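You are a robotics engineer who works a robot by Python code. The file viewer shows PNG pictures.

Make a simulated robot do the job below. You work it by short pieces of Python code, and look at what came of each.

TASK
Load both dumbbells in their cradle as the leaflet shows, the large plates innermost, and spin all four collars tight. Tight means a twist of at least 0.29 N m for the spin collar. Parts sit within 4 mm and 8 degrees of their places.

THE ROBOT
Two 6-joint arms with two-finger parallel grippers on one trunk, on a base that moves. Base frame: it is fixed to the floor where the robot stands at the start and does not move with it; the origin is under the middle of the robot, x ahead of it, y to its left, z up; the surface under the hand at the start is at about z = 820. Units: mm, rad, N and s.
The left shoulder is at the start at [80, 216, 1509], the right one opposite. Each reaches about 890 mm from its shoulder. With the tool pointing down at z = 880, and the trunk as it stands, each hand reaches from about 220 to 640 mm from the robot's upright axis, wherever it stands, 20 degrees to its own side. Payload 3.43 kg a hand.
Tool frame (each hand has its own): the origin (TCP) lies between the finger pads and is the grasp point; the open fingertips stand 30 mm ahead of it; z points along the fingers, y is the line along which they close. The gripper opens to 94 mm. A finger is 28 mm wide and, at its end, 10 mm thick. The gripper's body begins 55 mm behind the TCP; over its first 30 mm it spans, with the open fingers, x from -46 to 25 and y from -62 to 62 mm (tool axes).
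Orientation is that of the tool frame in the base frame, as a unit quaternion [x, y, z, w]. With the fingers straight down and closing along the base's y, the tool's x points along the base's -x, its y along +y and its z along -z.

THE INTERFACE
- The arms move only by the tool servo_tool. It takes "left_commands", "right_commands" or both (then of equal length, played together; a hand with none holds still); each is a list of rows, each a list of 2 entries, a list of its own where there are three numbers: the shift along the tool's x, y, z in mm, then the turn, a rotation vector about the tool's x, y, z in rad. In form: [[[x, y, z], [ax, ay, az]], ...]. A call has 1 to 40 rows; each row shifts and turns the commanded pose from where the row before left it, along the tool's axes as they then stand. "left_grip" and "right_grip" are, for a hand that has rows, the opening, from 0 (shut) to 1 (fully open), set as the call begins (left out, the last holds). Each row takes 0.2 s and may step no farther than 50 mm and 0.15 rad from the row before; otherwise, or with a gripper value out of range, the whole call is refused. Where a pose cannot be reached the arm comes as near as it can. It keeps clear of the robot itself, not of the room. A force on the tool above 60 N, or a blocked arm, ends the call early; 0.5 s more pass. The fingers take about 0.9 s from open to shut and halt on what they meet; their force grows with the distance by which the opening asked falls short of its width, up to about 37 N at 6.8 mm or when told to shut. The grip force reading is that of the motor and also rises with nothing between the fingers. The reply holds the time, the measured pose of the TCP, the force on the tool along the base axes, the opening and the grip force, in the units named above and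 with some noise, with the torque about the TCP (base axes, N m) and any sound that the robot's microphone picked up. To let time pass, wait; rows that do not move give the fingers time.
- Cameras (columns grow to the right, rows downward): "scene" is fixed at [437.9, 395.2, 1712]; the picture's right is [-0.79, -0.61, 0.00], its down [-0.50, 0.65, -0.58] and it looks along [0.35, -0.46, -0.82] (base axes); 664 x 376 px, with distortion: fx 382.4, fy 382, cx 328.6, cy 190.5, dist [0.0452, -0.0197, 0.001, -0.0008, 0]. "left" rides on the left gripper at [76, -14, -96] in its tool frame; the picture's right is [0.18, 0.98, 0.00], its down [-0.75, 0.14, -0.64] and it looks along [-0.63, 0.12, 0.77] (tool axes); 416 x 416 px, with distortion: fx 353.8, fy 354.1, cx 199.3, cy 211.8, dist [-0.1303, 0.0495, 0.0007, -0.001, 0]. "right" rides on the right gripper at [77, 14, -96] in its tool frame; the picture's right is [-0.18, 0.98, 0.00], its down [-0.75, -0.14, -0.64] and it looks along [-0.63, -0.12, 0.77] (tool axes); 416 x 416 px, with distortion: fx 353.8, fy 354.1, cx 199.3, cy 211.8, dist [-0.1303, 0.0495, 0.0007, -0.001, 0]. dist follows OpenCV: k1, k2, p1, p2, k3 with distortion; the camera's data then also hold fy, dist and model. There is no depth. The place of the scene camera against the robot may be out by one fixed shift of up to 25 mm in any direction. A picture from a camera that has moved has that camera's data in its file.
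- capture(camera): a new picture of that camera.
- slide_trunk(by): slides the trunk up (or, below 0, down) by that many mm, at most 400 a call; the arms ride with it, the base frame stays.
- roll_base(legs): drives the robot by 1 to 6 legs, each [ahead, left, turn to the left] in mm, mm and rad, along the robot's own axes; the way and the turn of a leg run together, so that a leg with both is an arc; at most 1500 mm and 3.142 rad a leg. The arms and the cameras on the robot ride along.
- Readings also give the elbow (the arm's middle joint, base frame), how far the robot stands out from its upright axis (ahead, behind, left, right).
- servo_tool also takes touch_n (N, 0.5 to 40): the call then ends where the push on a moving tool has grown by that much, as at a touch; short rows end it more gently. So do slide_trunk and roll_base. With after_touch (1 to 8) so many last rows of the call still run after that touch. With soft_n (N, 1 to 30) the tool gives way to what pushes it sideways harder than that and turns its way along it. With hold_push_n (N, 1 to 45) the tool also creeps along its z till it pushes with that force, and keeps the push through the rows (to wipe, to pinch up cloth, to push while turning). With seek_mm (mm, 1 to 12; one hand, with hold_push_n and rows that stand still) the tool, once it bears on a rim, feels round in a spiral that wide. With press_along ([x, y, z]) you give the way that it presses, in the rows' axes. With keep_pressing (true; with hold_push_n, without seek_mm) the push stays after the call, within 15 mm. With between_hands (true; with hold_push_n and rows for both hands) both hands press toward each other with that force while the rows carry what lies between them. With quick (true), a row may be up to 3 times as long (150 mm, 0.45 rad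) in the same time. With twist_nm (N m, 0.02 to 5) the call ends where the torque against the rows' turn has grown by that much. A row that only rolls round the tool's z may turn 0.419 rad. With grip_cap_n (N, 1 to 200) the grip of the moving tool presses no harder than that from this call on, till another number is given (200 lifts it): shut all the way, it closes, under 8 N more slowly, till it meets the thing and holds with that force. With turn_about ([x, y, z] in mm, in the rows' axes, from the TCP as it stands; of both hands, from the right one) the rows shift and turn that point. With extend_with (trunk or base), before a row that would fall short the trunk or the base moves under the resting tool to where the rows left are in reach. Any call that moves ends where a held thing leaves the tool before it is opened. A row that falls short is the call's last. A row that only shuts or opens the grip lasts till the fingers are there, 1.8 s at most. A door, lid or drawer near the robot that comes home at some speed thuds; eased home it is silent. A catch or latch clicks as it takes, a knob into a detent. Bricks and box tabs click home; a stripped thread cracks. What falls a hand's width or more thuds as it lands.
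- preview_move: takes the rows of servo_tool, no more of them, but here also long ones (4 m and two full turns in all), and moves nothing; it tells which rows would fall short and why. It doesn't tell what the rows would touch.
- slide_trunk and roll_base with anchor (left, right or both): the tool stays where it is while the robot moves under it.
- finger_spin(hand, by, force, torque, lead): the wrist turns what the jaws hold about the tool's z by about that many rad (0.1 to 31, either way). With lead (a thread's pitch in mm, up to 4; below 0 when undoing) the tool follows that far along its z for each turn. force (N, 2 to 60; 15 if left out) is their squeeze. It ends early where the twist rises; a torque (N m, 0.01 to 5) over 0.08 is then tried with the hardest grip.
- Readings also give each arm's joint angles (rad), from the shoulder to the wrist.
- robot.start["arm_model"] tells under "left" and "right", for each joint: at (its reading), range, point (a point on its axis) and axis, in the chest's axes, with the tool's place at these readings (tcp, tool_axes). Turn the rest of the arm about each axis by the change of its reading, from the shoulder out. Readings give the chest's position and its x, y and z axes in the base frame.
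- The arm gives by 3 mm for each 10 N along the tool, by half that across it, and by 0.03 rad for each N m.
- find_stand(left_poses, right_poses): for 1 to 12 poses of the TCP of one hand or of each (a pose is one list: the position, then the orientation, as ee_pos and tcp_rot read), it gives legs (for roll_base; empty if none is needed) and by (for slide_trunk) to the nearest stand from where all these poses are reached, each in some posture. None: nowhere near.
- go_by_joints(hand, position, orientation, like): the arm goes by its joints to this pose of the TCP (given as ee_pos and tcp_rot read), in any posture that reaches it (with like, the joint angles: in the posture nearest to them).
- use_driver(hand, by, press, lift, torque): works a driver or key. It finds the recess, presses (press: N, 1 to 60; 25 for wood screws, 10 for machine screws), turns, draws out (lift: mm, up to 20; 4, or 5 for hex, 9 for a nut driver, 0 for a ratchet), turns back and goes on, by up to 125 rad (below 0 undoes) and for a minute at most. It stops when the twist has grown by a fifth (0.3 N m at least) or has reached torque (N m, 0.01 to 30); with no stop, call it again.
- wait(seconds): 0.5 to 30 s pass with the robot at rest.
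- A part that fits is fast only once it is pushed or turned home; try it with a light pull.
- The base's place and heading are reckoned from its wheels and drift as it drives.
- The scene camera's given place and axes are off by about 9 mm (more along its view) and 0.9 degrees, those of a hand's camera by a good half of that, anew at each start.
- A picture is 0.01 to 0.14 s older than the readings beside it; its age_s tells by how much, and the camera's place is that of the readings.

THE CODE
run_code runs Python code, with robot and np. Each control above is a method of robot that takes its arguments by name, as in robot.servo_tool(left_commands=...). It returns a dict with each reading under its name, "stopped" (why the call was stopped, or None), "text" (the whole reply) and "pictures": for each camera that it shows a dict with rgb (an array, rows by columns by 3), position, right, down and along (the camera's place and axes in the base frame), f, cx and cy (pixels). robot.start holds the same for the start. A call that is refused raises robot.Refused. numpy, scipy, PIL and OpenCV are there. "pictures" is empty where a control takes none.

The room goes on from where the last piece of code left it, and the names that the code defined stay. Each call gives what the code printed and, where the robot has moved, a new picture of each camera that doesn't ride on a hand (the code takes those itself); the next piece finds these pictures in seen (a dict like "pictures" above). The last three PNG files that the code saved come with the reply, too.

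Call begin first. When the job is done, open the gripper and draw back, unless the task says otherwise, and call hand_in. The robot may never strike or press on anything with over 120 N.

Request:
begin()

```text
The code runs in /workdir/runs/start0.
time_s: 0.0
left_ee_pos: [516.5, 126.8, 1070.9]
left_tcp_rot: [0.0, 1.0, 0.0, 0.002]
left_force: [-0.5, 0.1, 0.3]
left_moment: [-0.01, 0.02, 0.04]
left_finger_gap: 94.1
left_grip_force: 0.1
left_joint angles: [-0.201, 0.3, 0.0, 1.714, 0.0, -2.011, 0.201]
left_elbow: [220.5, 182.4, 1171.1]
right_ee_pos: [521.3, -313.4, 999.2]
right_tcp_rot: [-0.001, 1.0, 0.0, 0.0]
right_force: [0.0, 0.4, -0.4]
right_moment: [0.0, 0.01, -0.05]
right_finger_gap: 94.2
right_grip_force: 0.1
right_joint angles: [0.218, 0.274, 0.0, 1.524, 0.0, -1.798, -0.218]
right_elbow: [209.5, -245.1, 1169.7]
trunk travel left (down, up): [-840.0, 0.0]
robot x, y, heading: [-0.8, -1.4, -0.001]
stands out: [567.0, 332.0, 304.0, 375.0]
chest position: [-0.7, -0.4, 1508.6]
chest axes: [[1.0, 0.0, -0.0002], [0.0, 1.0, 0.0], [0.0002, 0.0, 1.0]]
at 0 s; pictures: scene
```

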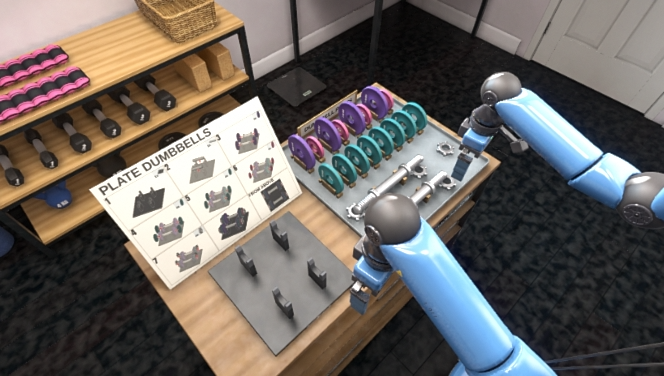

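```python
from PIL import Image
import cv2, json
print(robot.start.keys())
print(robot.start['text'])
print(robot.start['arm_model'])
s=robot.capture(camera='scene'); print(s['pictures']['scene'].keys())
p=s['pictures']['scene']
print({k:v for k,v in p.items() if k!='rgb'})
Image.fromarray(p['rgb']).crop((60,60,540,376)).resize((1440,948),Image.LANCZOS).save('s.png')
for c in ['left','right']:
    p=robot.capture(camera=c)['pictures'][c]
    print({k:v for k,v in p.items() if k!='rgb'})
    Image.fromarray(p['rgb']).resize((832,832),Image.LANCZOS).save(c+'.png')
```

```text
dict_keys(['stopped', 'text', 'time_s', 'left_ee_pos', 'left_tcp_rot', 'left_force', 'left_moment', 'left_finger_gap', 'left_grip_force', 'left_joint angles', 'left_elbow', 'right_ee_pos', 'right_tcp_rot', 'right_force', 'right_moment', 'right_finger_gap', 'right_grip_force', 'right_joint angles', 'right_elbow', 'trunk travel left (down, up)', 'robot x, y, heading', 'stands out', 'chest position', 'chest axes', 'pictures', 'arm_model'])
time_s: 0.0
left_ee_pos: [516.5, 126.8, 1070.9]
left_tcp_rot: [0.0, 1.0, 0.0, 0.002]
left_force: [-0.5, 0.1, 0.3]
left_moment: [-0.01, 0.02, 0.04]
left_finger_gap: 94.1
left_grip_force: 0.1
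left_joint angles: [-0.201, 0.3, 0.0, 1.714, 0.0, -2.011, 0.201]
left_elbow: [220.5, 182.4, 1171.1]
right_ee_pos: [521.3, -313.4, 999.2]
right_tcp_rot: [-0.001, 1.0, 0.0, 0.0]
right_force: [0.0, 0.4, -0.4]
right_moment: [0.0, 0.01, -0.05]
right_finger_gap: 94.2
right_grip_force: 0.1
right_joint angles: [0.218, 0.274, 0.0, 1.524, 0.0, -1.798, -0.218]
right_elbow: [209.5, -245.1, 1169.7]
trunk travel left (down, up): [-840.0, 0.0]
robot x, y, heading: [-0.8, -1.4, -0.001]
stands out: [567.0, 332.0, 304.0, 375.0]
chest position: [-0.7, -0.4, 1508.6]
chest axes: [[1.0, 0.0, -0.0002], [0.0, 1.0, 0.0], [0.0002, 0.0, 1.0]]
{'left': {'at': [-0.20124, 0.29932, 0.0, 1.71409, 0.0, -2.0101, 0.20124], 'range': [[-1.8675, 1.8675], [-1.15192, 2.16421], [0.0, 0.0], [0.03491, 2.56563], [-2.86234, 2.86234], [-2.00713, 2.00713], [-3.00197, 3.00197]], 'point': [[79.6, 215.7, 102.1], [79.6, 215.7, 0.2], [111.1, 209.3, -103.7], [219.1, 187.3, -335.1], [324.6, 165.7, -325.0], [515.8, 126.8, -232.5], [516.0, 126.7, -302.5]], 'axis': [[-0.0002, 0.0, 1.0], [-0.1998, -0.9798, 0.0], [0.0, 0.0, 0.0], [-0.1998, -0.9798, 0.0], [-0.8853, 0.1805, -0.4286], [-0.1998, -0.9798, -0.0001], [-0.0036, 0.0007, 1.0]], 'slides': [False, False, False, False, False, False, False], 'tcp': [516.5, 126.6, -437.5], 'tool_axes': [[-1.0, -0.0001, -0.0036], [-0.0001, 1.0, -0.0007], [0.0036, -0.0007, -1.0]]}, 'right': {'at': [0.21782, 0.27419, 0.0, 1.52437, 0.0007, -1.79699, -0.21852], 'range': [[-1.8675, 1.8675], [-1.15192, 2.16421], [0.0, 0.0], [0.03491, 2.56563], [-2.86234, 2.86234], [-2.00713, 2.00713], [-3.00197, 3.00197]], 'point': [[79.6, -215.6, 102.1], [79.6, -215.6, 0.2], [108.4, -221.9, -104.4], [210.3, -244.5, -338.6], [315.1, -267.7, -351.7], [520.5, -313.1, -302.9], [520.6, -313.1, -372.9]], 'axis': [[0.0002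, 0.0, -1.0], [-0.216, -0.9764, 0.0], [0.0, 0.0, 0.0], [-0.216, -0.9764, 0.0], [0.9511, -0.2105, 0.226], [-0.2159, -0.9764, -0.0007], [0.0018, 0.0003, -1.0]], 'slides': [False, False, False, False, False, False, False], 'tcp': [520.9, -313.1, -507.9], 'tool_axes': [[-1.0, -0.0009, -0.0018], [-0.0009, 1.0, 0.0003], [0.0018, 0.0003, -1.0]]}}
dict_keys(['position', 'right', 'down', 'along', 'f', 'cx', 'cy', 'fy', 'dist', 'model', 'age_s', 'rgb'])
{'position': array([ 437.9,  395.2, 1712. ]), 'right': array([-0.7912, -0.6115,  0.    ]), 'down': array([-0.5001,  0.647 , -0.5756]), 'along': array([ 0.352 , -0.4554, -0.8177]), 'f': 382.4, 'cx': 328.6, 'cy': 190.5, 'fy': 382.0, 'dist': array([ 0.0452, -0.0197,  0.001 , -0.0008,  0.    ]), 'model': 'radial', 'age_s': 0.085}
{'position': array([ 440.2,  112.8, 1166.7]), 'right': array([-0.1846,  0.9828, -0.0017]), 'down': array([0.7513, 0.1422, 0.6445]), 'along': array([ 0.6337,  0.1177, -0.7646]), 'f': 353.8, 'cx': 199.3, 'cy': 211.8, 'fy': 354.1, 'dist': array([-0.1303,  0.0495,  0.0007, -0.001 ,  0.    ]), 'model': 'radial', 'age_s': 0.094}
{'position': array([ 444.3, -299.1, 1097.3]), 'right': array([0.1827, 0.9832, 0.0013]), 'down': array([ 0.7533, -0.1408,  0.6425]), 'along': array([ 0.6319, -0.1164, -0.7663]), 'f': 353.8, 'cx': 199.3, 'cy': 211.8, 'fy': 354.1, 'dist': array([-0.1303,  0.0495,  0.0007, -0.001 ,  0.    ]), 'model': 'radial', 'age_s': 0.089}
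at 0 s; pictures: s.png, left.png, right.png
```

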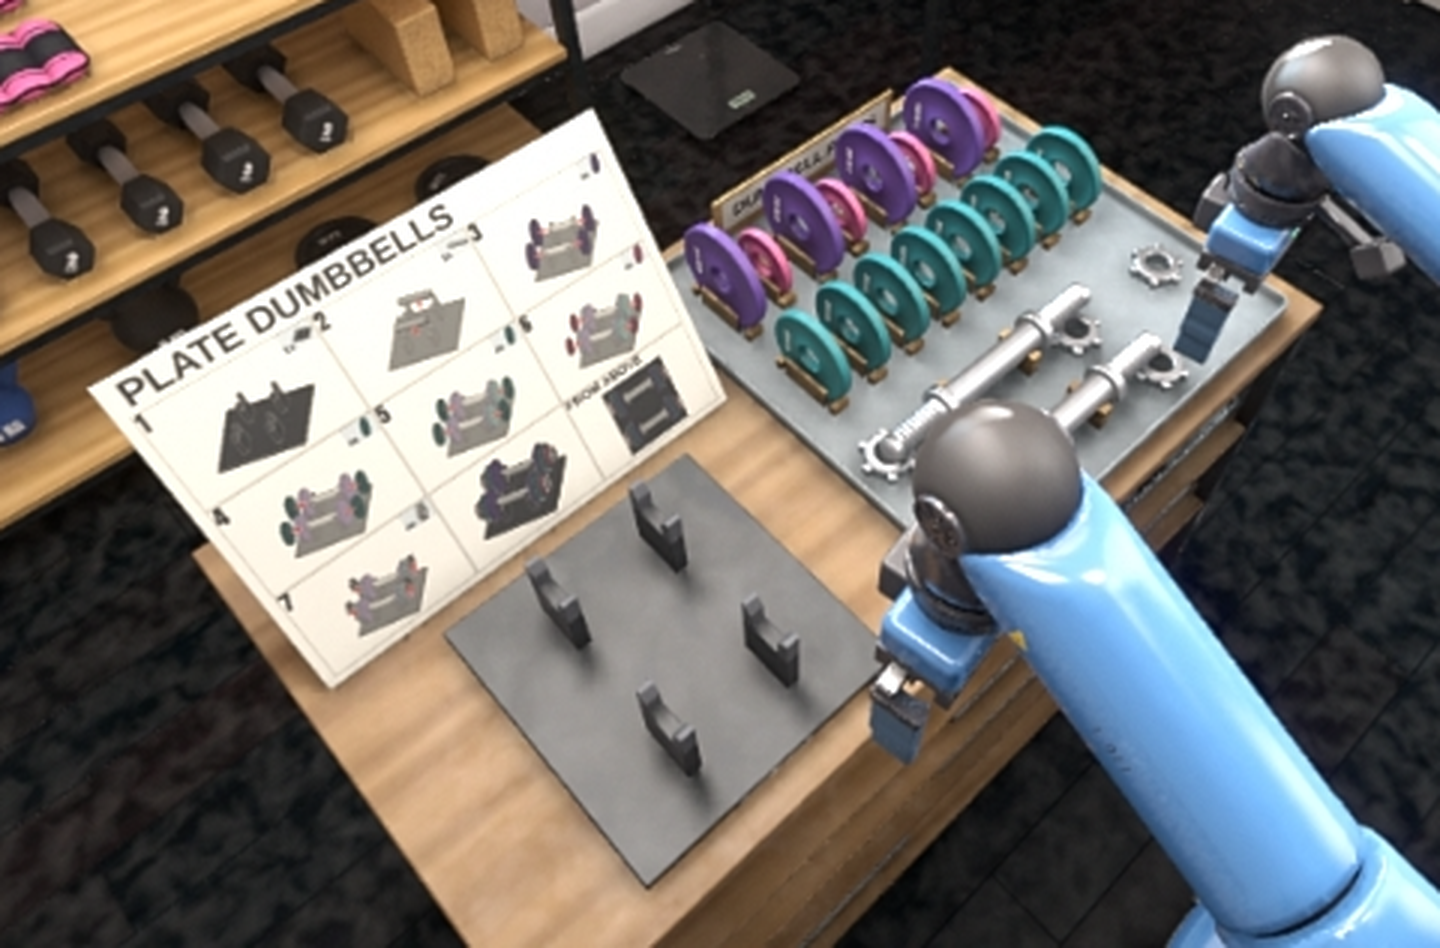

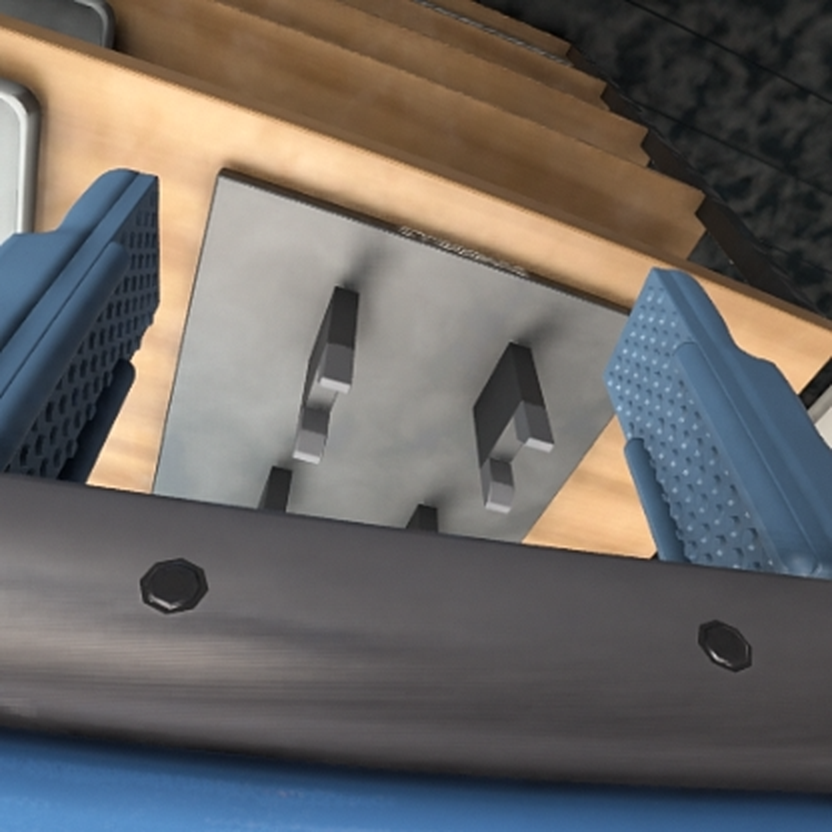

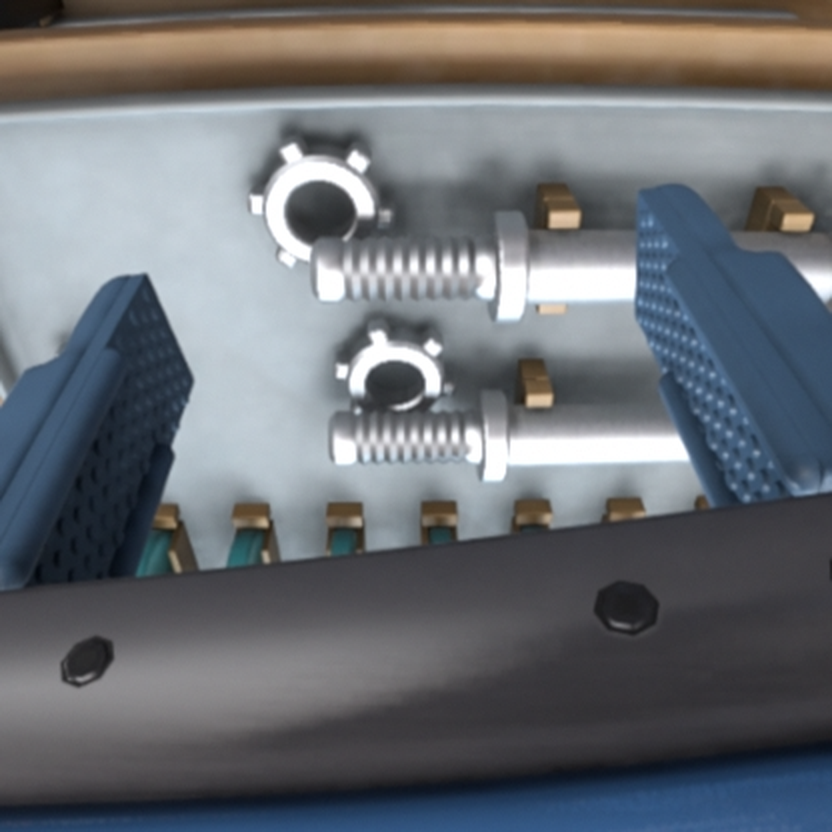

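```python
from scipy.spatial.transform import Rotation as R
import time
np.set_printoptions(precision=2,suppress=True,linewidth=160)
def Kof(p): return np.array([[p['f'],0,p['cx']],[0,p['fy'],p['cy']],[0,0,1.]])
def Rof(p): return np.array([p['right'],p['down'],p['along']]).T
def ray(p,uv):
    n=cv2.undistortPointsIter(np.array(uv,float).reshape(-1,1,2),Kof(p),np.array(p['dist']),None,None,(3,50,1e-9)).reshape(-1,2)
    d=np.c_[n,np.ones(len(n))]@Rof(p).T
    return d/np.linalg.norm(d,axis=1,keepdims=True)
def onplane(p,uv,val,ax=2):
    d=ray(p,uv); t=(val-p['position'][ax])/d[:,ax]
    return p['position']+d*t[:,None]
def proj(p,X):
    X=np.array(X,float).reshape(-1,3)
    c=(X-p['position'])@Rof(p)
    uv,_=cv2.projectPoints(c,np.zeros(3),np.zeros(3),Kof(p),np.array(p['dist']))
    return uv.reshape(-1,2)
def tri(obs):
    A=np.zeros((3,3));b=np.zeros(3)
    for p,uv in obs:
        d=ray(p,uv)[0];M=np.eye(3)-np.outer(d,d);A+=M;b+=M@p['position']
    X=np.linalg.solve(A,b)
    return X,[np.round(proj(p,X)[0]-np.array(uv),1) for p,uv in obs]
S0=robot.capture(camera='scene')['pictures']['scene']
def sc(u,v): return (60+u/3,60+v/3)
for n,uv,z in [('cr1',(445,635),825),('cr2',(688,455),825),('cr3',(648,885),825),('leafBL',(332,686),820),('leafBR',(726,400),820),('table',(1320,308),820),('table',(948,68),820),('table',(195,552),820),('post',(585,645),825),('post',(682,570),825),('post',(792,685),825),('post',(695,775),825),('collar',(1157,266),830),('collar',(885,455),830),('purple',(722,275),870),('purple',(940,125),870),('teal',(812,355),865),('teal',(1065,168),865)]:
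    print(n,onplane(S0,sc(*uv),z))
```

```text
cr1 [[904.1  274.26 825.  ]]
cr2 [[861.26  22.61 825.  ]]
cr3 [[643.5 314.9 825. ]]
leafBL [[945.14 357.06 820.  ]]
leafBR [[875.57 -47.66 820.  ]]
table [[ 479.46 -495.08  820.  ]]
table [[ 975.17 -574.86  820.  ]]
table [[1132.66  350.68  820.  ]]
post [[807.44 211.27 825.  ]]
post [[789.38 112.6  825.  ]]
post [[652.92 134.96 825.  ]]
post [[667.83 235.58 825.  ]]
collar [[ 630.99 -437.43  830.  ]]
collar [[717.89 -84.2  830.  ]]
purple [[ 948.69 -133.27  870.  ]]
purple [[ 900.28 -437.99  870.  ]]
teal [[ 823.22 -112.68  865.  ]]
teal [[ 763.15 -467.75  865.  ]]
at 0 s; pictures: none, as the robot has not moved
```

```python
ST={}
def upd(r):
    for k,v in r.items():
        if k not in('pictures',): ST[k]=v
    return r
upd(robot.start)
def pose(h): return np.array(ST[h+'_ee_pos'],float), R.from_quat(ST[h+'_tcp_rot']).as_matrix()
def rows_between(p0,R0,p1,R1,step=40,ang=0.13,n=None):
    rv=R.from_matrix(R0.T@R1).as_rotvec()
    if n is None: n=int(max(1,np.ceil(np.linalg.norm(p1-p0)/step),np.ceil(np.linalg.norm(rv)/ang)))
    rows=[];Rc=R0.copy();dR=R.from_rotvec(rv/n).as_matrix()
    for i in range(n):
        rows.append([(Rc.T@(p1-p0)/n).tolist(),(rv/n).tolist()]);Rc=Rc@dR
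    return rows
def mkrows(h,wps,step=40,ang=0.13):
    p0,R0=pose(h);rows=[]
    for p1,R1 in wps:
        p1=p0 if p1 is None else np.array(p1,float); R1=R0 if R1 is None else R1
        rows+=rows_between(p0,R0,p1,R1,step,ang);p0,R0=p1,R1
    return rows,p0,R0
def prev(h,wps):
    rows,_,_=mkrows(h,wps,150,0.4)
    r=robot.preview_move(**{h+'_commands':rows}); print(r['text']); return r
def Rz(a): return R.from_euler('z',a,degrees=True).as_matrix()
def Ry(a): return R.from_euler('y',a,degrees=True).as_matrix()
def Rx(a): return R.from_euler('x',a,degrees=True).as_matrix()
RD=np.diag([-1.,1,-1])
def st(h):
    p,Rm=pose(h)
    print(h,'pos',p,'z',Rm[:,2].round(3),'y',Rm[:,1].round(3),'F',ST[h+'_force'],'M',ST[h+'_moment'],'gap',ST[h+'_finger_gap'],'gf',ST[h+'_grip_force'],'q',ST[h+'_joint angles'],'t',ST['time_s'])
prev('left',[((700,150,1120),Ry(-30)@RD)])
print(robot.find_stand(left_poses=[[760,150,1050]+R.from_matrix(Ry(-30)@RD).as_quat().tolist()])['text'])
```

```text
every row is in reach
legs: [[75.0, 0.0, 0.0]]
by: -100.0
at 0 s; pictures: scene
```

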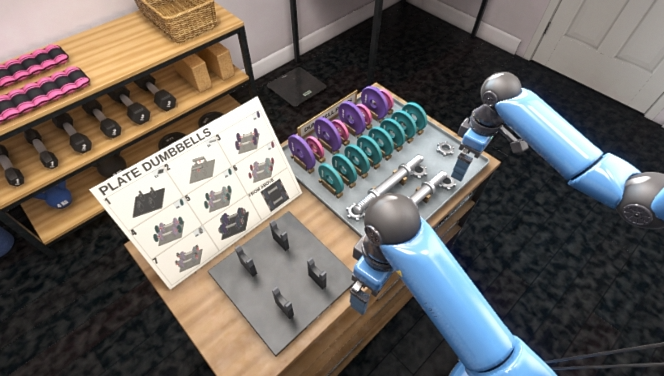

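```python
def servo(h,rows,grip=None,**kw):
    a={h+'_commands':rows}
    if grip is not None: a[h+'_grip']=grip
    r=upd(robot.servo_tool(**a,**kw))
    if r['stopped']: print('STOPPED:',r['stopped'])
    extra=[k for k in r if k not in robot.start and k!='pictures']
    for k in extra: print('  *',k,r[k])
    return r
def move(h,wps,grip=None,step=40,ang=0.13,quiet=False,**kw):
    rows,p1,R1=mkrows(h,wps,step,ang)
    for i in range(0,len(rows),40):
        r=servo(h,rows[i:i+40],grip,**kw)
        if r['stopped']: break
    p,Rm=pose(h)
    e=p-p1; ea=np.degrees(R.from_matrix(Rm@R1.T).as_rotvec())
    if not quiet or np.linalg.norm(e)>3 or np.linalg.norm(ea)>1.5: print(h,'at',p,'err',e,'deg',ea,'F',ST[h+'_force'],'gap',ST[h+'_finger_gap'])
    return r
PICS={}
def snap(c,name=None,rot=False,scale=2,save=True):
    p=robot.capture(camera=c)['pictures'][c]
    if name: PICS[name]=p
    if c!='scene': p['tcp']=pose(c)
    if save:
        im=Image.fromarray(p['rgb'])
        if rot: im=im.rotate(180)
        im.resize((im.width*scale,im.height*scale),Image.LANCZOS).save((name or c)+'.png')
    return p
move('left',[((700,150,1120),Ry(-30)@RD)])
snap('left','l1',rot=True,scale=3);st('left')
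```

```text
* left joints allow a turn about the tool's z of [3.142, -2.793]
left at [ 700.5  148.8 1120.1] err [ 0.5 -1.2  0.1] deg [-0.19  0.09 -0.17] F [-0.6, 0.7, 0.6] gap 94.1
left pos [ 700.5  148.8 1120.1] z [ 0.5  -0.   -0.87] y [ 0.  1. -0.] F [-0.6, 0.7, 0.6] M [-0.04, 0.01, -0.02] gap 94.1 gf 0.1 q [-0.127, 0.527, 0.0, 1.428, -0.061, -1.436, 0.117] t 1.6
at 2 s; pictures: scene, l1.png
```

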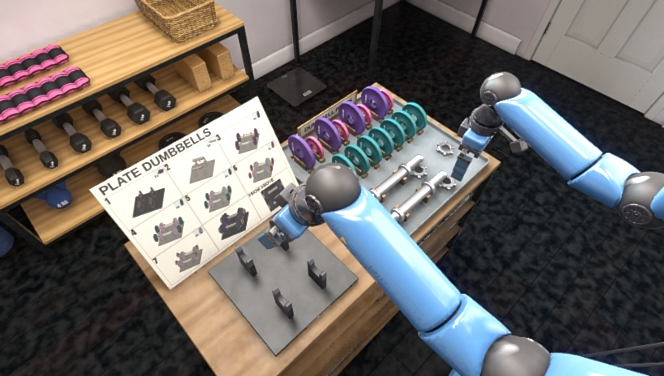

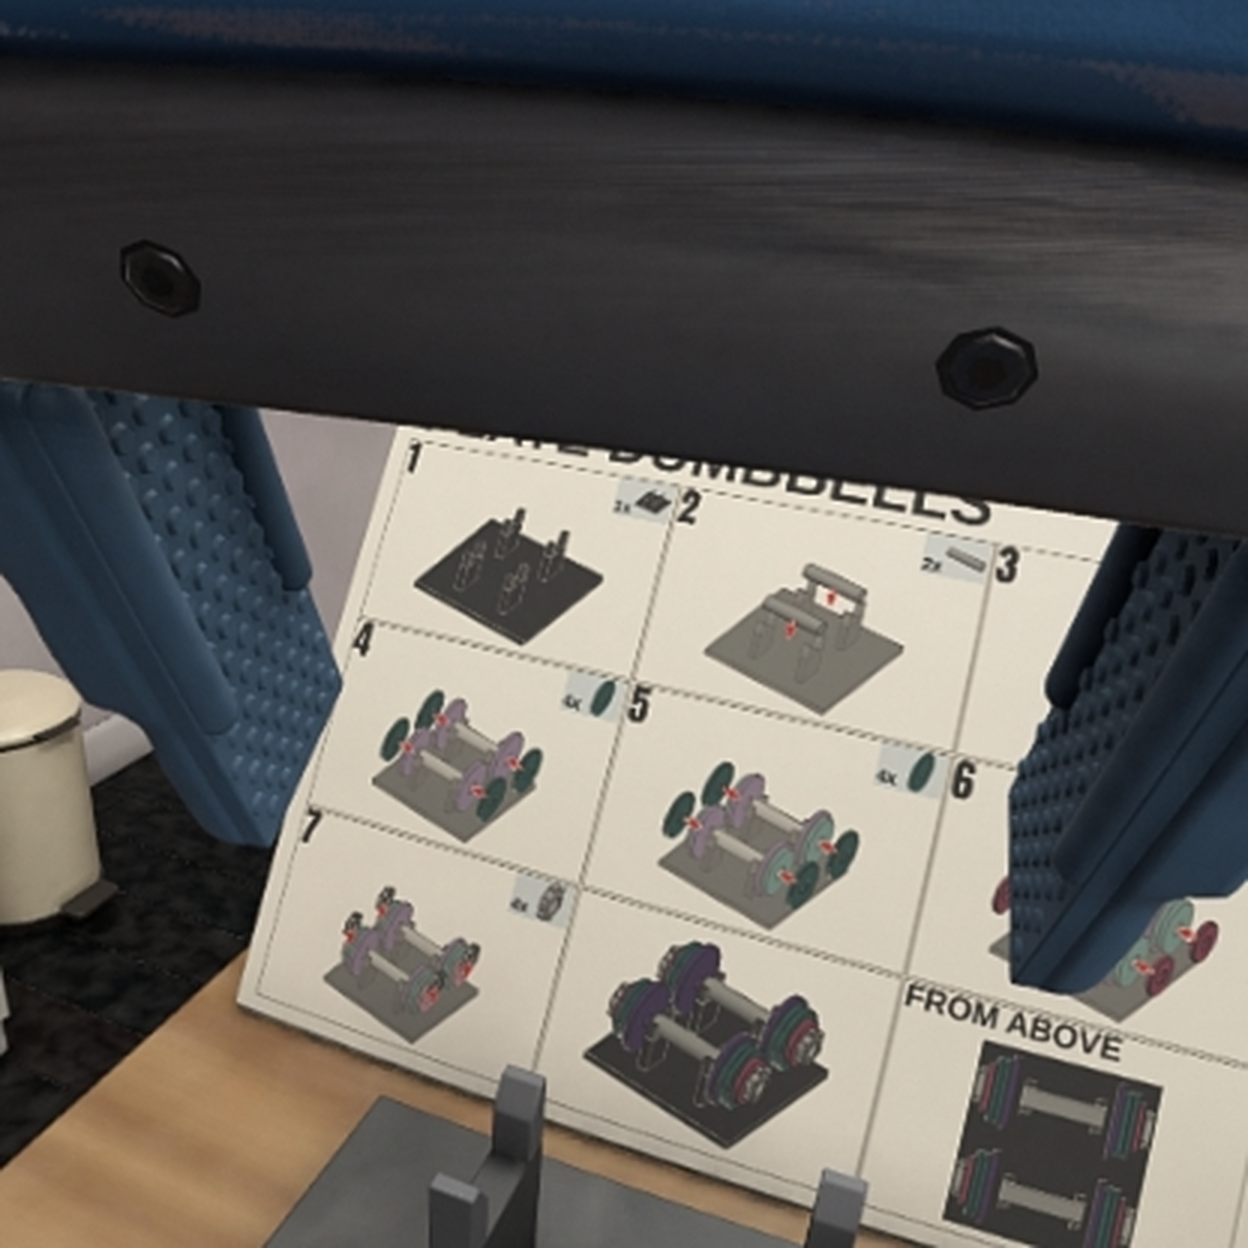

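```python
move('left',[((720,60,1110),Rz(-10)@Ry(-32)@RD)])
snap('left','l2',rot=True,scale=3)
move('left',[((680,170,1090),Rz(-10)@Ry(-5)@RD)])
snap('left','l3',rot=True,scale=2);st('left')
```

```text
* left joints allow a turn about the tool's z of [2.967, -2.793]
left at [ 719.8   60.  1107.9] err [-0.2  0.  -2.1] deg [ 0.3  -0.06  0.19] F [0.4, -0.4, 0.3] gap 94.1
  * left joints allow a turn about the tool's z of [2.793, -2.967]
left at [ 681.1  171.9 1090.5] err [1.1 1.9 0.5] deg [-0.14 -0.05 -0.11] F [0.0, 0.5, -0.2] gap 94.1
left pos [ 681.1  171.9 1090.5] z [ 0.09 -0.02 -1.  ] y [ 0.18  0.98 -0.  ] F [0.0, 0.5, -0.2] M [-0.03, 0.02, 0.0] gap 94.1 gf 0.1 q [-0.07, 0.716, 0.0, 1.084, 0.01, -1.71, -0.103] t 4.1
at 4 s; pictures: scene, l2.png, l3.png
```

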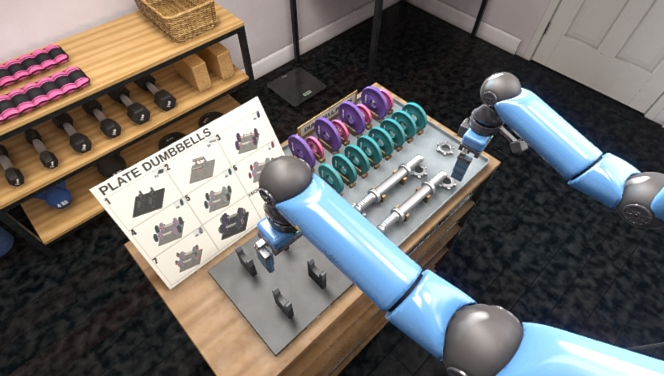

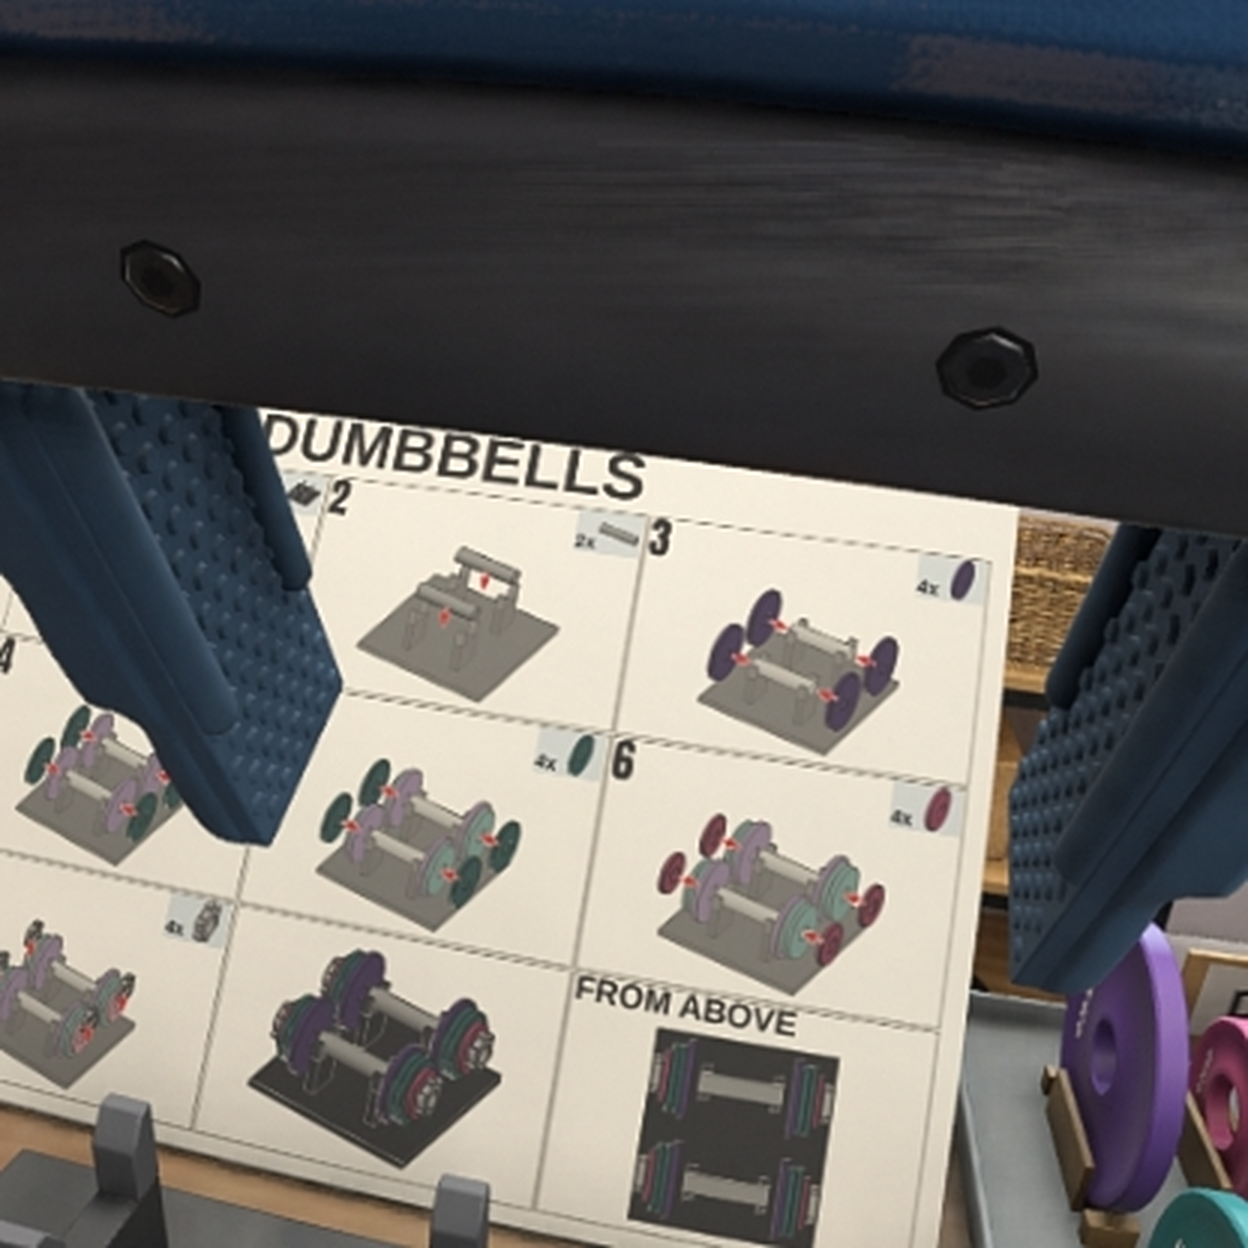

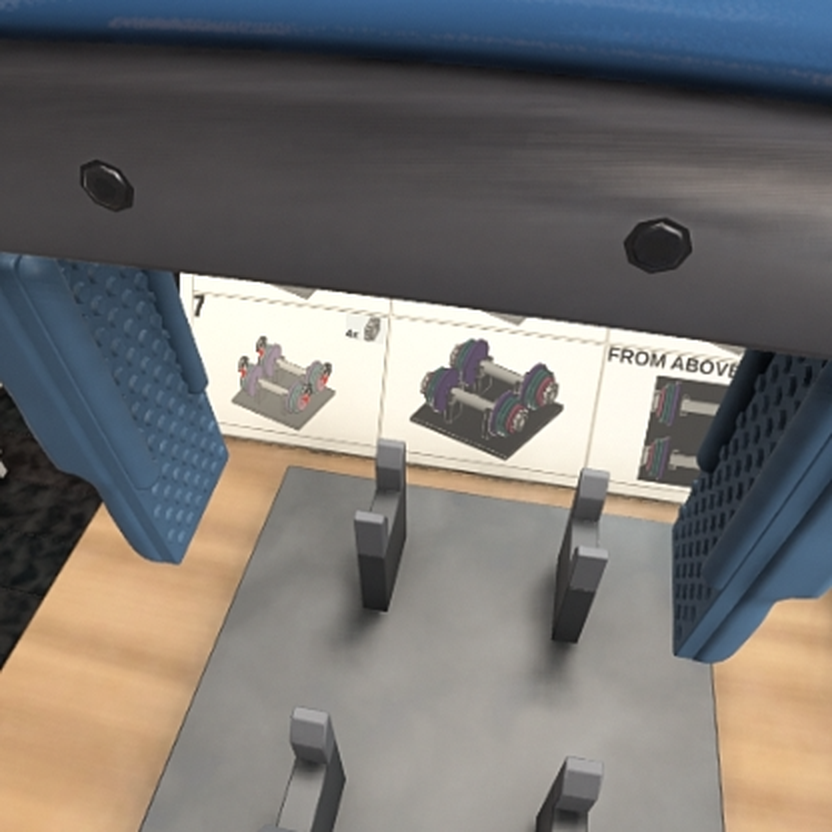

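```python
move('right',[((600,-260,1150),Rz(-9)@Ry(-5)@RD)])
snap('right','r1',rot=True,scale=3)
move('left',[((560,200,1150),Rz(-9)@Ry(0)@RD)])
snap('left','l4',rot=True,scale=2,save=False)
prev('left',[((450,200,1100),Rz(-9+120)@RD)])
```

```text
* right hand out of reach, approached as far as the arm can row 5 (row 5: joint 5 at its end (1 is at the shoulder); short by 32.0 mm and 0.035 rad)
  * right joints allow a turn about the tool's z of [2.967, -2.967]
right at [ 587.6 -269.  1124.9] err [-12.4  -9.  -25.1] deg [-0.07  0.76  1.53] F [-0.2, 0.4, 0.2] gap 94.2
  * left hand out of reach, approached as far as the arm can row 3 (row 3: joint 5 at its end (1 is at the shoulder); short by 20.0 mm and 0.017 rad)
  * left joints allow a turn about the tool's z of [2.793, -2.967]
left at [ 606.8  189.1 1124.6] err [ 46.8 -10.9 -25.4] deg [-0.51 -2.14 -0.41] F [-0.3, 0.4, -1.1] gap 94.1
left hand would fall short: row 1, 2, 3, 4, 5, 6 (row 1: joint 5 at its end (1 is at the shoulder); short by 23.0 mm and 0.279 rad; no clear posture reaches the last pose from here; it does with the base -141.0 mm ahead and 141.0 to the left; it does with the tool turned by [0.087, -0.244, 0.0] rad about the base axes; with extend_with the robot looks for a place from which the rows are in reach)
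at 7 s; pictures: scene, r1.png
```

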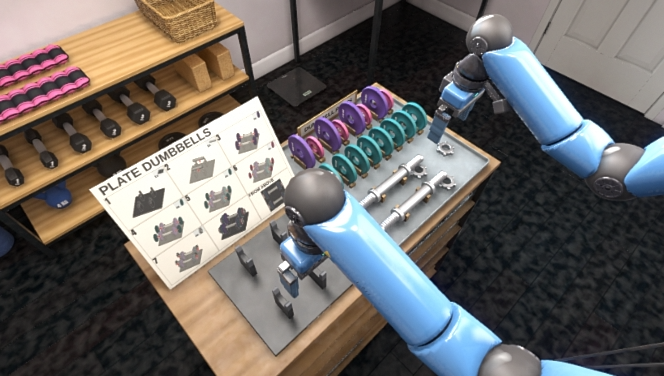

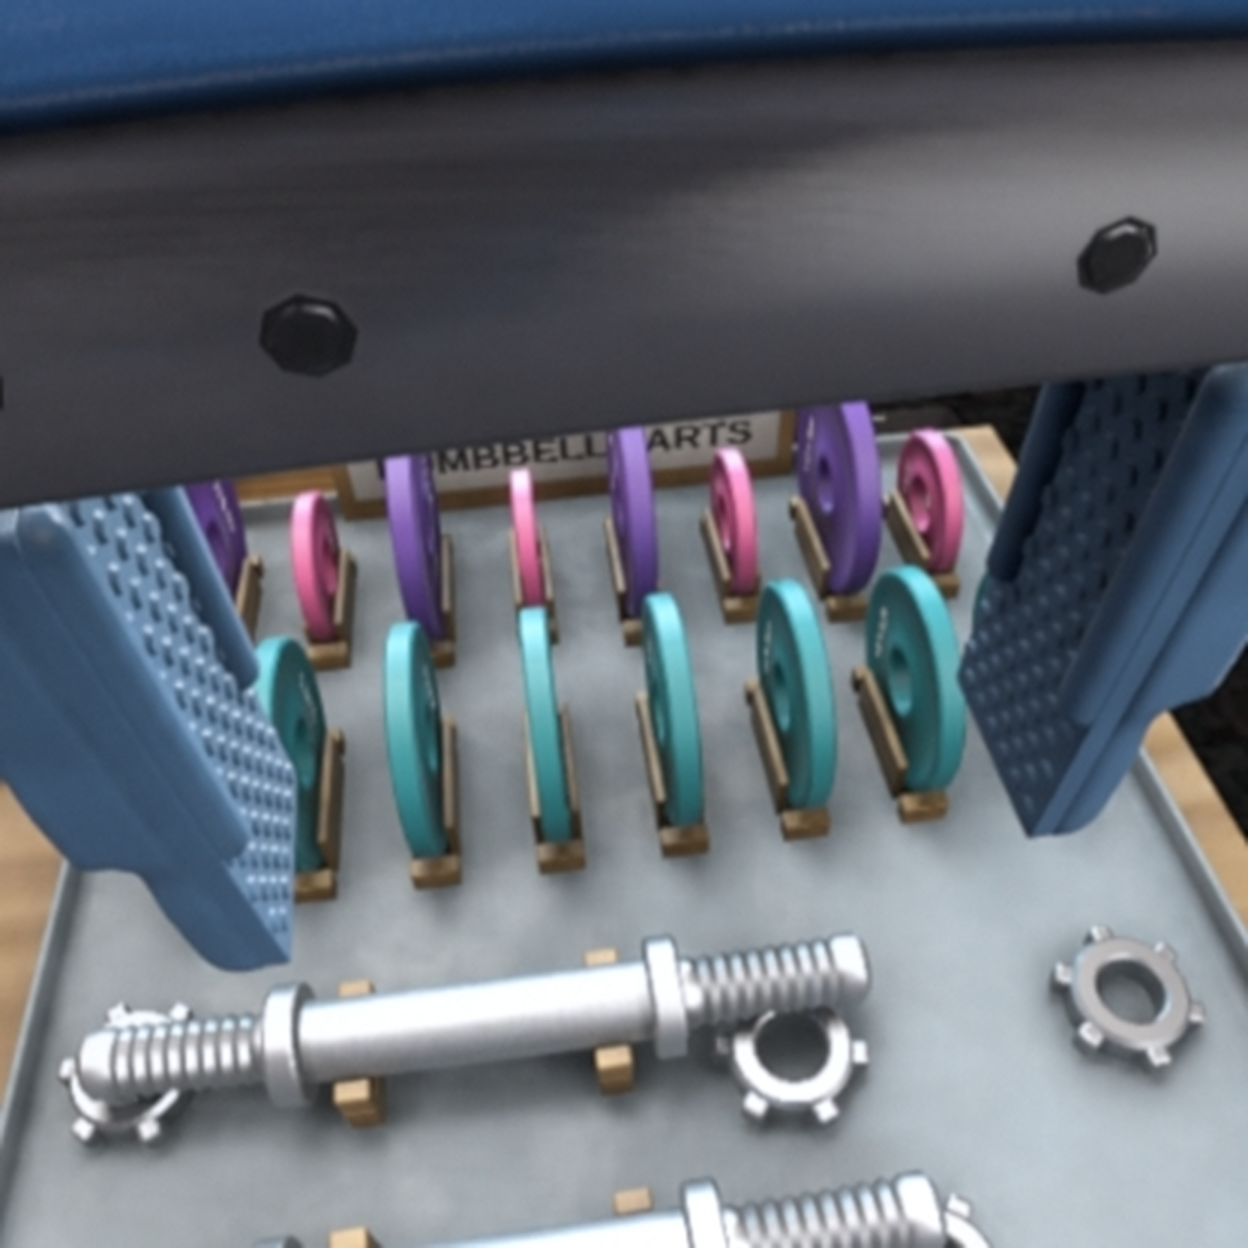

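```python
AM=robot.start['arm_model']
IDX=[0,1,3,4,5,6]
def fk_chest(h,q,full=False):
    m=AM[h];T=np.eye(3);t=np.zeros(3);pts=[];axs=[]
    for i in IDX:
        a=np.array(m['axis'][i]);a=a/np.linalg.norm(a);p=np.array(m['point'][i])
        pts.append(T@p+t);axs.append(T@a)
        th=q[i]-m['at'][i];K=np.array([[0,-a[2],a[1]],[a[2],0,-a[0]],[-a[1],a[0],0]])
        Ri=np.eye(3)+np.sin(th)*K+(1-np.cos(th))*K@K
        t=t+T@(p-Ri@p);T=T@Ri
    P=T@np.array(m['tcp'])+t;Rm=T@np.array(m['tool_axes']).T
    return (P,Rm,np.array(pts),np.array(axs)) if full else (P,Rm)
def chest(): return np.array(ST['chest position']),np.array(ST['chest axes']).T
for h in ['left','right']:
    c,C=chest();P,Rm=fk_chest(h,ST[h+'_joint angles']);print(c+C@P-pose(h)[0],np.degrees(R.from_matrix((C@Rm).T@pose(h)[1]).as_rotvec()))
def ik(h,P,Rm,q0,ch=None,it=60):
    c,C=chest() if ch is None else ch
    Pt=C.T@(np.array(P,float)-c);Rt=C.T@Rm;q=np.array(q0,float).copy();rg=np.array(AM[h]['range'])
    for k in range(it):
        p,r,pts,axs=fk_chest(h,q,True)
        e=np.r_[Pt-p,200*R.from_matrix(Rt@r.T).as_rotvec()]
        if np.linalg.norm(e)<0.1: break
        J=np.r_[np.cross(axs,p-pts).T,200*axs.T]
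        dq=np.linalg.solve(J.T@J+50*np.eye(6),J.T@e);mx=np.abs(dq).max()
        if mx>0.4:dq*=0.4/mx
        q[IDX]+=dq;q=np.clip(q,rg[:,0],rg[:,1])
    mar=np.minimum(q-rg[:,0],rg[:,1]-q)[IDX]
    return q,np.linalg.norm(e),mar.min()
move('left',[((600,230,1060),Rz(-9)@RD),((580,230,1060),Rz(-9-150)@RD)])
snap('left','l5',scale=2);st('left');print(ST['stands out'])
```

```text
[-0.62 -0.06  1.01] [-0.05 -0.05  0.03]
[-0.7  -0.3  -0.39] [ 0.13 -0.1   0.05]
  * left joints allow a turn about the tool's z of [0.175, -5.76]
left at [ 579.6  229.3 1062.3] err [-0.4 -0.7  2.3] deg [0.14 0.49 0.2 ] F [0.1, 0.4, 0.0] gap 94.1
left pos [ 579.6  229.3 1062.3] z [-0.01  0.   -1.  ] y [ 0.36 -0.93 -0.01] F [0.1, 0.4, 0.0] M [0.0, 0.01, 0.0] gap 94.1 gf 0.1 q [0.026, 0.447, 0.0, 1.459, -0.003, -1.915, -2.8] t 11.6
[675.0, 332.0, 304.0, 333.0]
at 12 s; pictures: scene, l5.png
```

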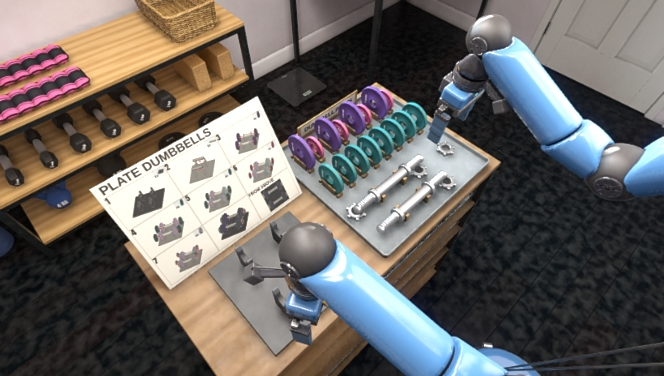

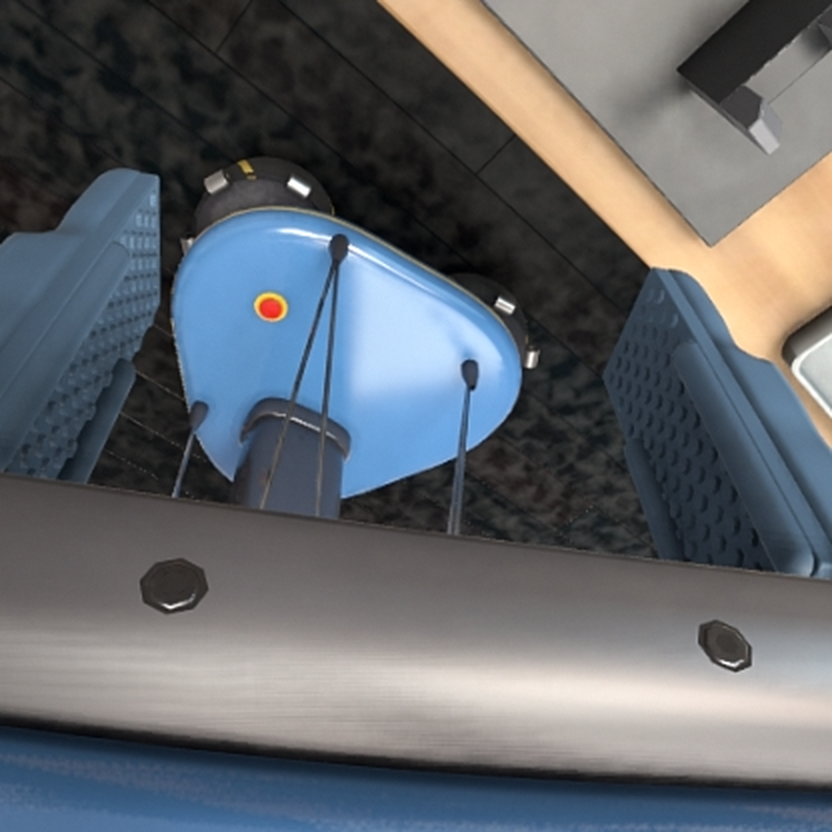

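```python
p=PICS['l5']
for uv,z in [((250,158),100),((290,165),100),((320,190),100),((205,180),100),((500,285),100),((535,355),100),((520,315),100),((400,255),250),((378,0),820),((645,262),820),((712,245),825),((483,0),825)]:
    print(uv,onplane(p,np.array(uv)/2-.25,z))
move('left',[((600,230,1060),Rz(-9)@RD)])
snap('left','l6',scale=2,rot=True)
```

```text
(250, 158) [[209.06 274.46 100.  ]]
(290, 165) [[230.75 217.18 100.  ]]
(320, 190) [[219.24 159.14 100.  ]]
(205, 180) [[141.13 320.34 100.  ]]
(500, 285) [[ 232.66 -177.95  100.  ]]
(535, 355) [[ 151.41 -318.49  100.  ]]
(520, 315) [[ 203.89 -243.06  100.  ]]
(400, 255) [[254.58  33.68 250.  ]]
(378, 0) [[599.89 254.53 820.  ]]
(645, 262) [[568.46  69.67 820.  ]]
(712, 245) [[596.71  49.59 825.  ]]
(483, 0) [[624.3  217.18 825.  ]]
  * left joints allow a turn about the tool's z of [2.793, -3.142]
left at [ 600.2  229.3 1059.2] err [ 0.2 -0.7 -0.8] deg [-0.13 -0.22 -0.06] F [-0.3, -0.1, 0.5] gap 94.1
at 16 s; pictures: scene, l6.png
```

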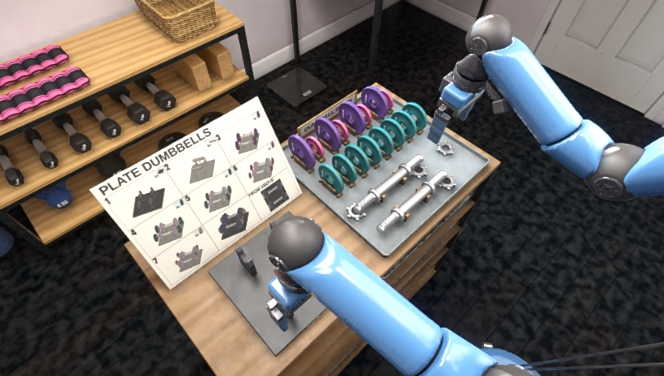

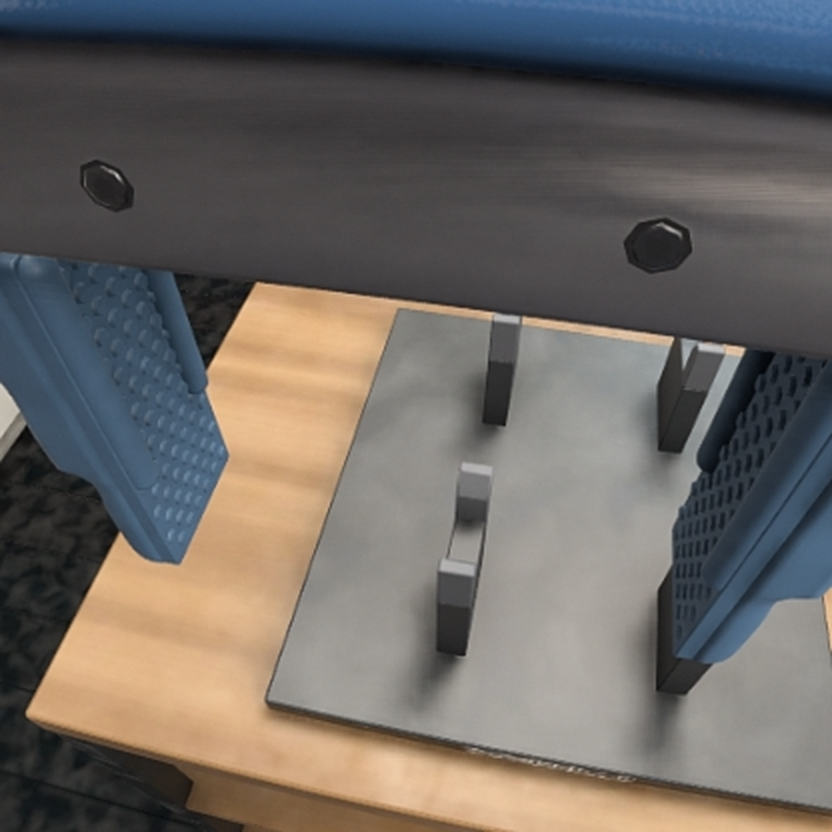

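```python
Q0={'left':[0,0.6,0,1.3,0,-1.6,0],'right':[0,0.6,0,1.3,0,-1.6,0]}
def chest_at(u0,v0,z): return np.array([u0,v0,z],float),np.eye(3)
def best_ik(h,P,Rm,ch,seeds=None):
    out=[]
    for q0 in (seeds or [Q0[h]]):
        q,e,m=ik(h,P,Rm,q0,ch); out.append((m if e<1 else -e,q))
    return max(out,key=lambda x:x[0])
for z in [1450,1380,1310]:
  for v0 in [0,80,160]:
    ch=chest_at(240,v0,z); print('stand',v0,z)
    for h in ['right','left']:
      for pit in [0,30]:
        Rm=Ry(-pit)@RD; s=''
        for (u,v,zc) in [(958,22,875),(958,-130,875),(958,-338,875),(830,22,870),(830,-130,870),(830,-338,870),(650,140,905),(790,140,905),(650,440,905),(790,440,905)]:
            m1=best_ik(h,np.array([u,v,zc])-45*Rm[:,2],Rm,ch)[0]; m2=best_ik(h,np.array([u,v,zc+110])-45*Rm[:,2],Rm,ch)[0]
            s+=' %6.2f'%max(-9,min(m1,m2))
        print('  ',h[0],'%2d'%pit,s)
```

```text
stand 0 1450
   r  0   -9.00  -9.00  -9.00   0.17   0.07   0.08  -9.00   0.15  -9.00  -9.00
   r 30    0.59   0.67   0.68   0.52   0.52   0.52   0.22   0.41  -9.00  -9.00
   l  0   -9.00  -9.00  -9.00   0.13  -9.00  -9.00  -9.00  -9.00  -9.00  -4.75
   l 30    0.71  -9.00  -9.00   0.51   0.56  -9.00   0.14   0.38   0.24   0.37
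stand 80 1450
   r  0   -9.00  -9.00  -9.00   0.10   0.06   0.14  -9.00   0.03  -9.00  -9.00
   r 30    0.69   0.67   0.71   0.51   0.52   0.51   0.22   0.38  -9.00  -9.00
   l  0   -9.00  -9.00  -9.00   0.21  -9.00  -9.00  -9.00  -9.00  -9.00  -9.00
   l 30    0.26  -9.00  -9.00   0.53   0.41  -9.00   0.23   0.37   0.21   0.37
stand 160 1450
   r  0   -9.00  -9.00  -9.00   0.07   0.07   0.23  -9.00  -9.00   0.17  -9.00
   r 30    0.67   0.67  -3.56   0.52   0.52   0.53   0.26   0.37   0.34  -3.81
   l  0   -9.00  -9.00  -9.00  -9.00  -9.00  -9.00  -9.00  -1.87  -9.00  -9.00
   l 30   -9.00  -9.00  -9.00   0.57  -9.00  -9.00   0.23   0.37   0.13   0.38
stand 0 1380
   r  0   -9.00  -9.00  -9.00  -3.34  -9.00  -9.00  -9.00  -6.23  -9.00  -9.00
   r 30    0.55   0.48   0.49   0.33   0.31   0.31   0.04   0.24  -9.00  -9.00
   l  0   -9.00  -9.00  -9.00  -9.00   0.15  -9.00  -9.00  -9.00  -9.00  -9.00
   l 30    0.52   0.29  -9.00   0.31   0.38  -9.00  -3.80   0.16   0.01   0.17
stand 80 1380
   r  0   -9.00  -3.40  -9.00  -9.00  -9.00  -9.00  -9.00  -9.00  -9.00  -9.00
   r 30    0.50   0.48   0.52   0.31   0.31   0.32   0.01   0.19   0.33  -9.00
   l  0   -9.00  -9.00  -9.00   0.03  -9.00  -9.00  -9.00  -9.00  -9.00  -9.00
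   l 30    0.58  -9.00  -9.00   0.34   0.47  -9.00   0.03   0.16   0.04   0.16
stand 160 1380
   r  0   -9.00  -9.00  -9.00  -9.00  -9.00   0.04  -9.00  -9.00  -1.05  -9.00
   r 30    0.48   0.48   0.59   0.31   0.31   0.34   0.02   0.17   0.17   0.42
   l  0   -9.00  -9.00  -9.00   0.17  -9.00  -9.00  -9.00  -9.00  -9.00  -9.00
   l 30   -3.39  -9.00  -9.00   0.39  -9.00  -9.00   0.01   0.17  -7.69   0.16
stand 0 1310
   r  0   -9.00   0.09   0.12  -9.00  -9.00  -9.00  -9.00  -9.00  -9.00  -9.00
   r 30    0.38   0.31   0.32   0.14   0.10   0.11  -9.00   0.08  -9.00  -9.00
   l  0   -9.00  -9.00  -9.00  -9.00  -3.35  -9.00  -9.00  -9.00  -9.00  -9.00
   l 30    0.35   0.50  -9.00   0.12   0.22  -9.00  -9.00  -9.00  -9.00  -5.43
stand 80 1310
   r  0    0.16   0.06  -7.85  -9.00  -9.00  -9.00  -9.00  -9.00   0.14  -9.00
   r 30    0.33   0.30   0.36   0.11   0.09   0.13  -9.00   0.01   0.19  -9.00
   l  0   -9.00  -9.00  -9.00  -9.00  -9.00  -9.00  -9.00  -9.00  -9.00  -9.00
   l 30    0.41  -9.00  -9.00   0.16   0.31  -9.00  -9.00  -9.00  -9.00  -9.00
stand 160 1310
   r  0    0.09   0.08  -9.00  -9.00  -9.00  -9.00  -9.00  -9.00  -9.00  -9.00
   r 30    0.31   0.31   0.42   0.10   0.10   0.17  -9.00  -9.00   0.03   0.28
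   l  0   -9.00  -9.00  -9.00   0.00  -9.00  -9.00  -9.00  -9.00  -9.00  -9.00
   l 30    0.52  -9.00  -9.00   0.22   0.47  -9.00  -9.00  -3.67  -9.00  -9.00
at 16 s; pictures: none, as the robot has not moved
```

```python
move('left',[((580,260,1120),Ry(-25)@RD)])
move('right',[((580,-260,1120),Ry(-25)@RD)])
r=upd(robot.roll_base(legs=[[0,0,-0.166],[222,100,0]]));print(r['text'])
```

```text
* left joints allow a turn about the tool's z of [2.793, -2.967]
left at [ 580.2  259.6 1122. ] err [ 0.2 -0.4  2. ] deg [ 0.11 -0.18  0.02] F [-0.1, -0.7, 0.1] gap 94.1
  * right joints allow a turn about the tool's z of [2.967, -2.793]
right at [ 577.3 -260.6 1119.8] err [-2.7 -0.6 -0.2] deg [ 0.15 -0.18  0.39] F [0.3, -0.1, -0.3] gap 94.2
time_s: 22.3
left_ee_pos: [852.9, 221.6, 1120.8]
left_tcp_rot: [0.083, 0.973, -0.016, 0.217]
left_force: [0.3, -0.1, 0.6]
left_moment: [-0.01, 0.0, 0.02]
left_finger_gap: 94.1
left_grip_force: 0.0
left_joint angles: [0.106, 0.255, 0.0, 1.883, 0.042, -1.702, -0.091]
left_elbow: [479.7, 251.3, 1167.0]
right_ee_pos: [764.5, -291.0, 1118.4]
right_tcp_rot: [0.081, 0.973, -0.015, 0.216]
right_force: [-0.2, 0.2, 0.0]
right_moment: [0.03, 0.02, 0.0]
right_finger_gap: 94.2
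right_grip_force: 0.1
right_joint angles: [0.11, 0.251, 0.0, 1.883, 0.052, -1.698, -0.094]
right_elbow: [398.2, -200.2, 1166.6]
trunk travel left (down, up): [-840.0, 0.0]
robot x, y, heading: [236.9, 60.2, -0.168]
stands out: [606.0, 408.0, 349.0, 365.0]
chest position: [238.0, 62.0, 1507.7]
chest axes: [[0.9857, -0.1688, -0.0011], [0.1688, 0.9857, -0.0002], [0.0011, 0.0, 1.0]]
at 22 s; pictures: scene
```

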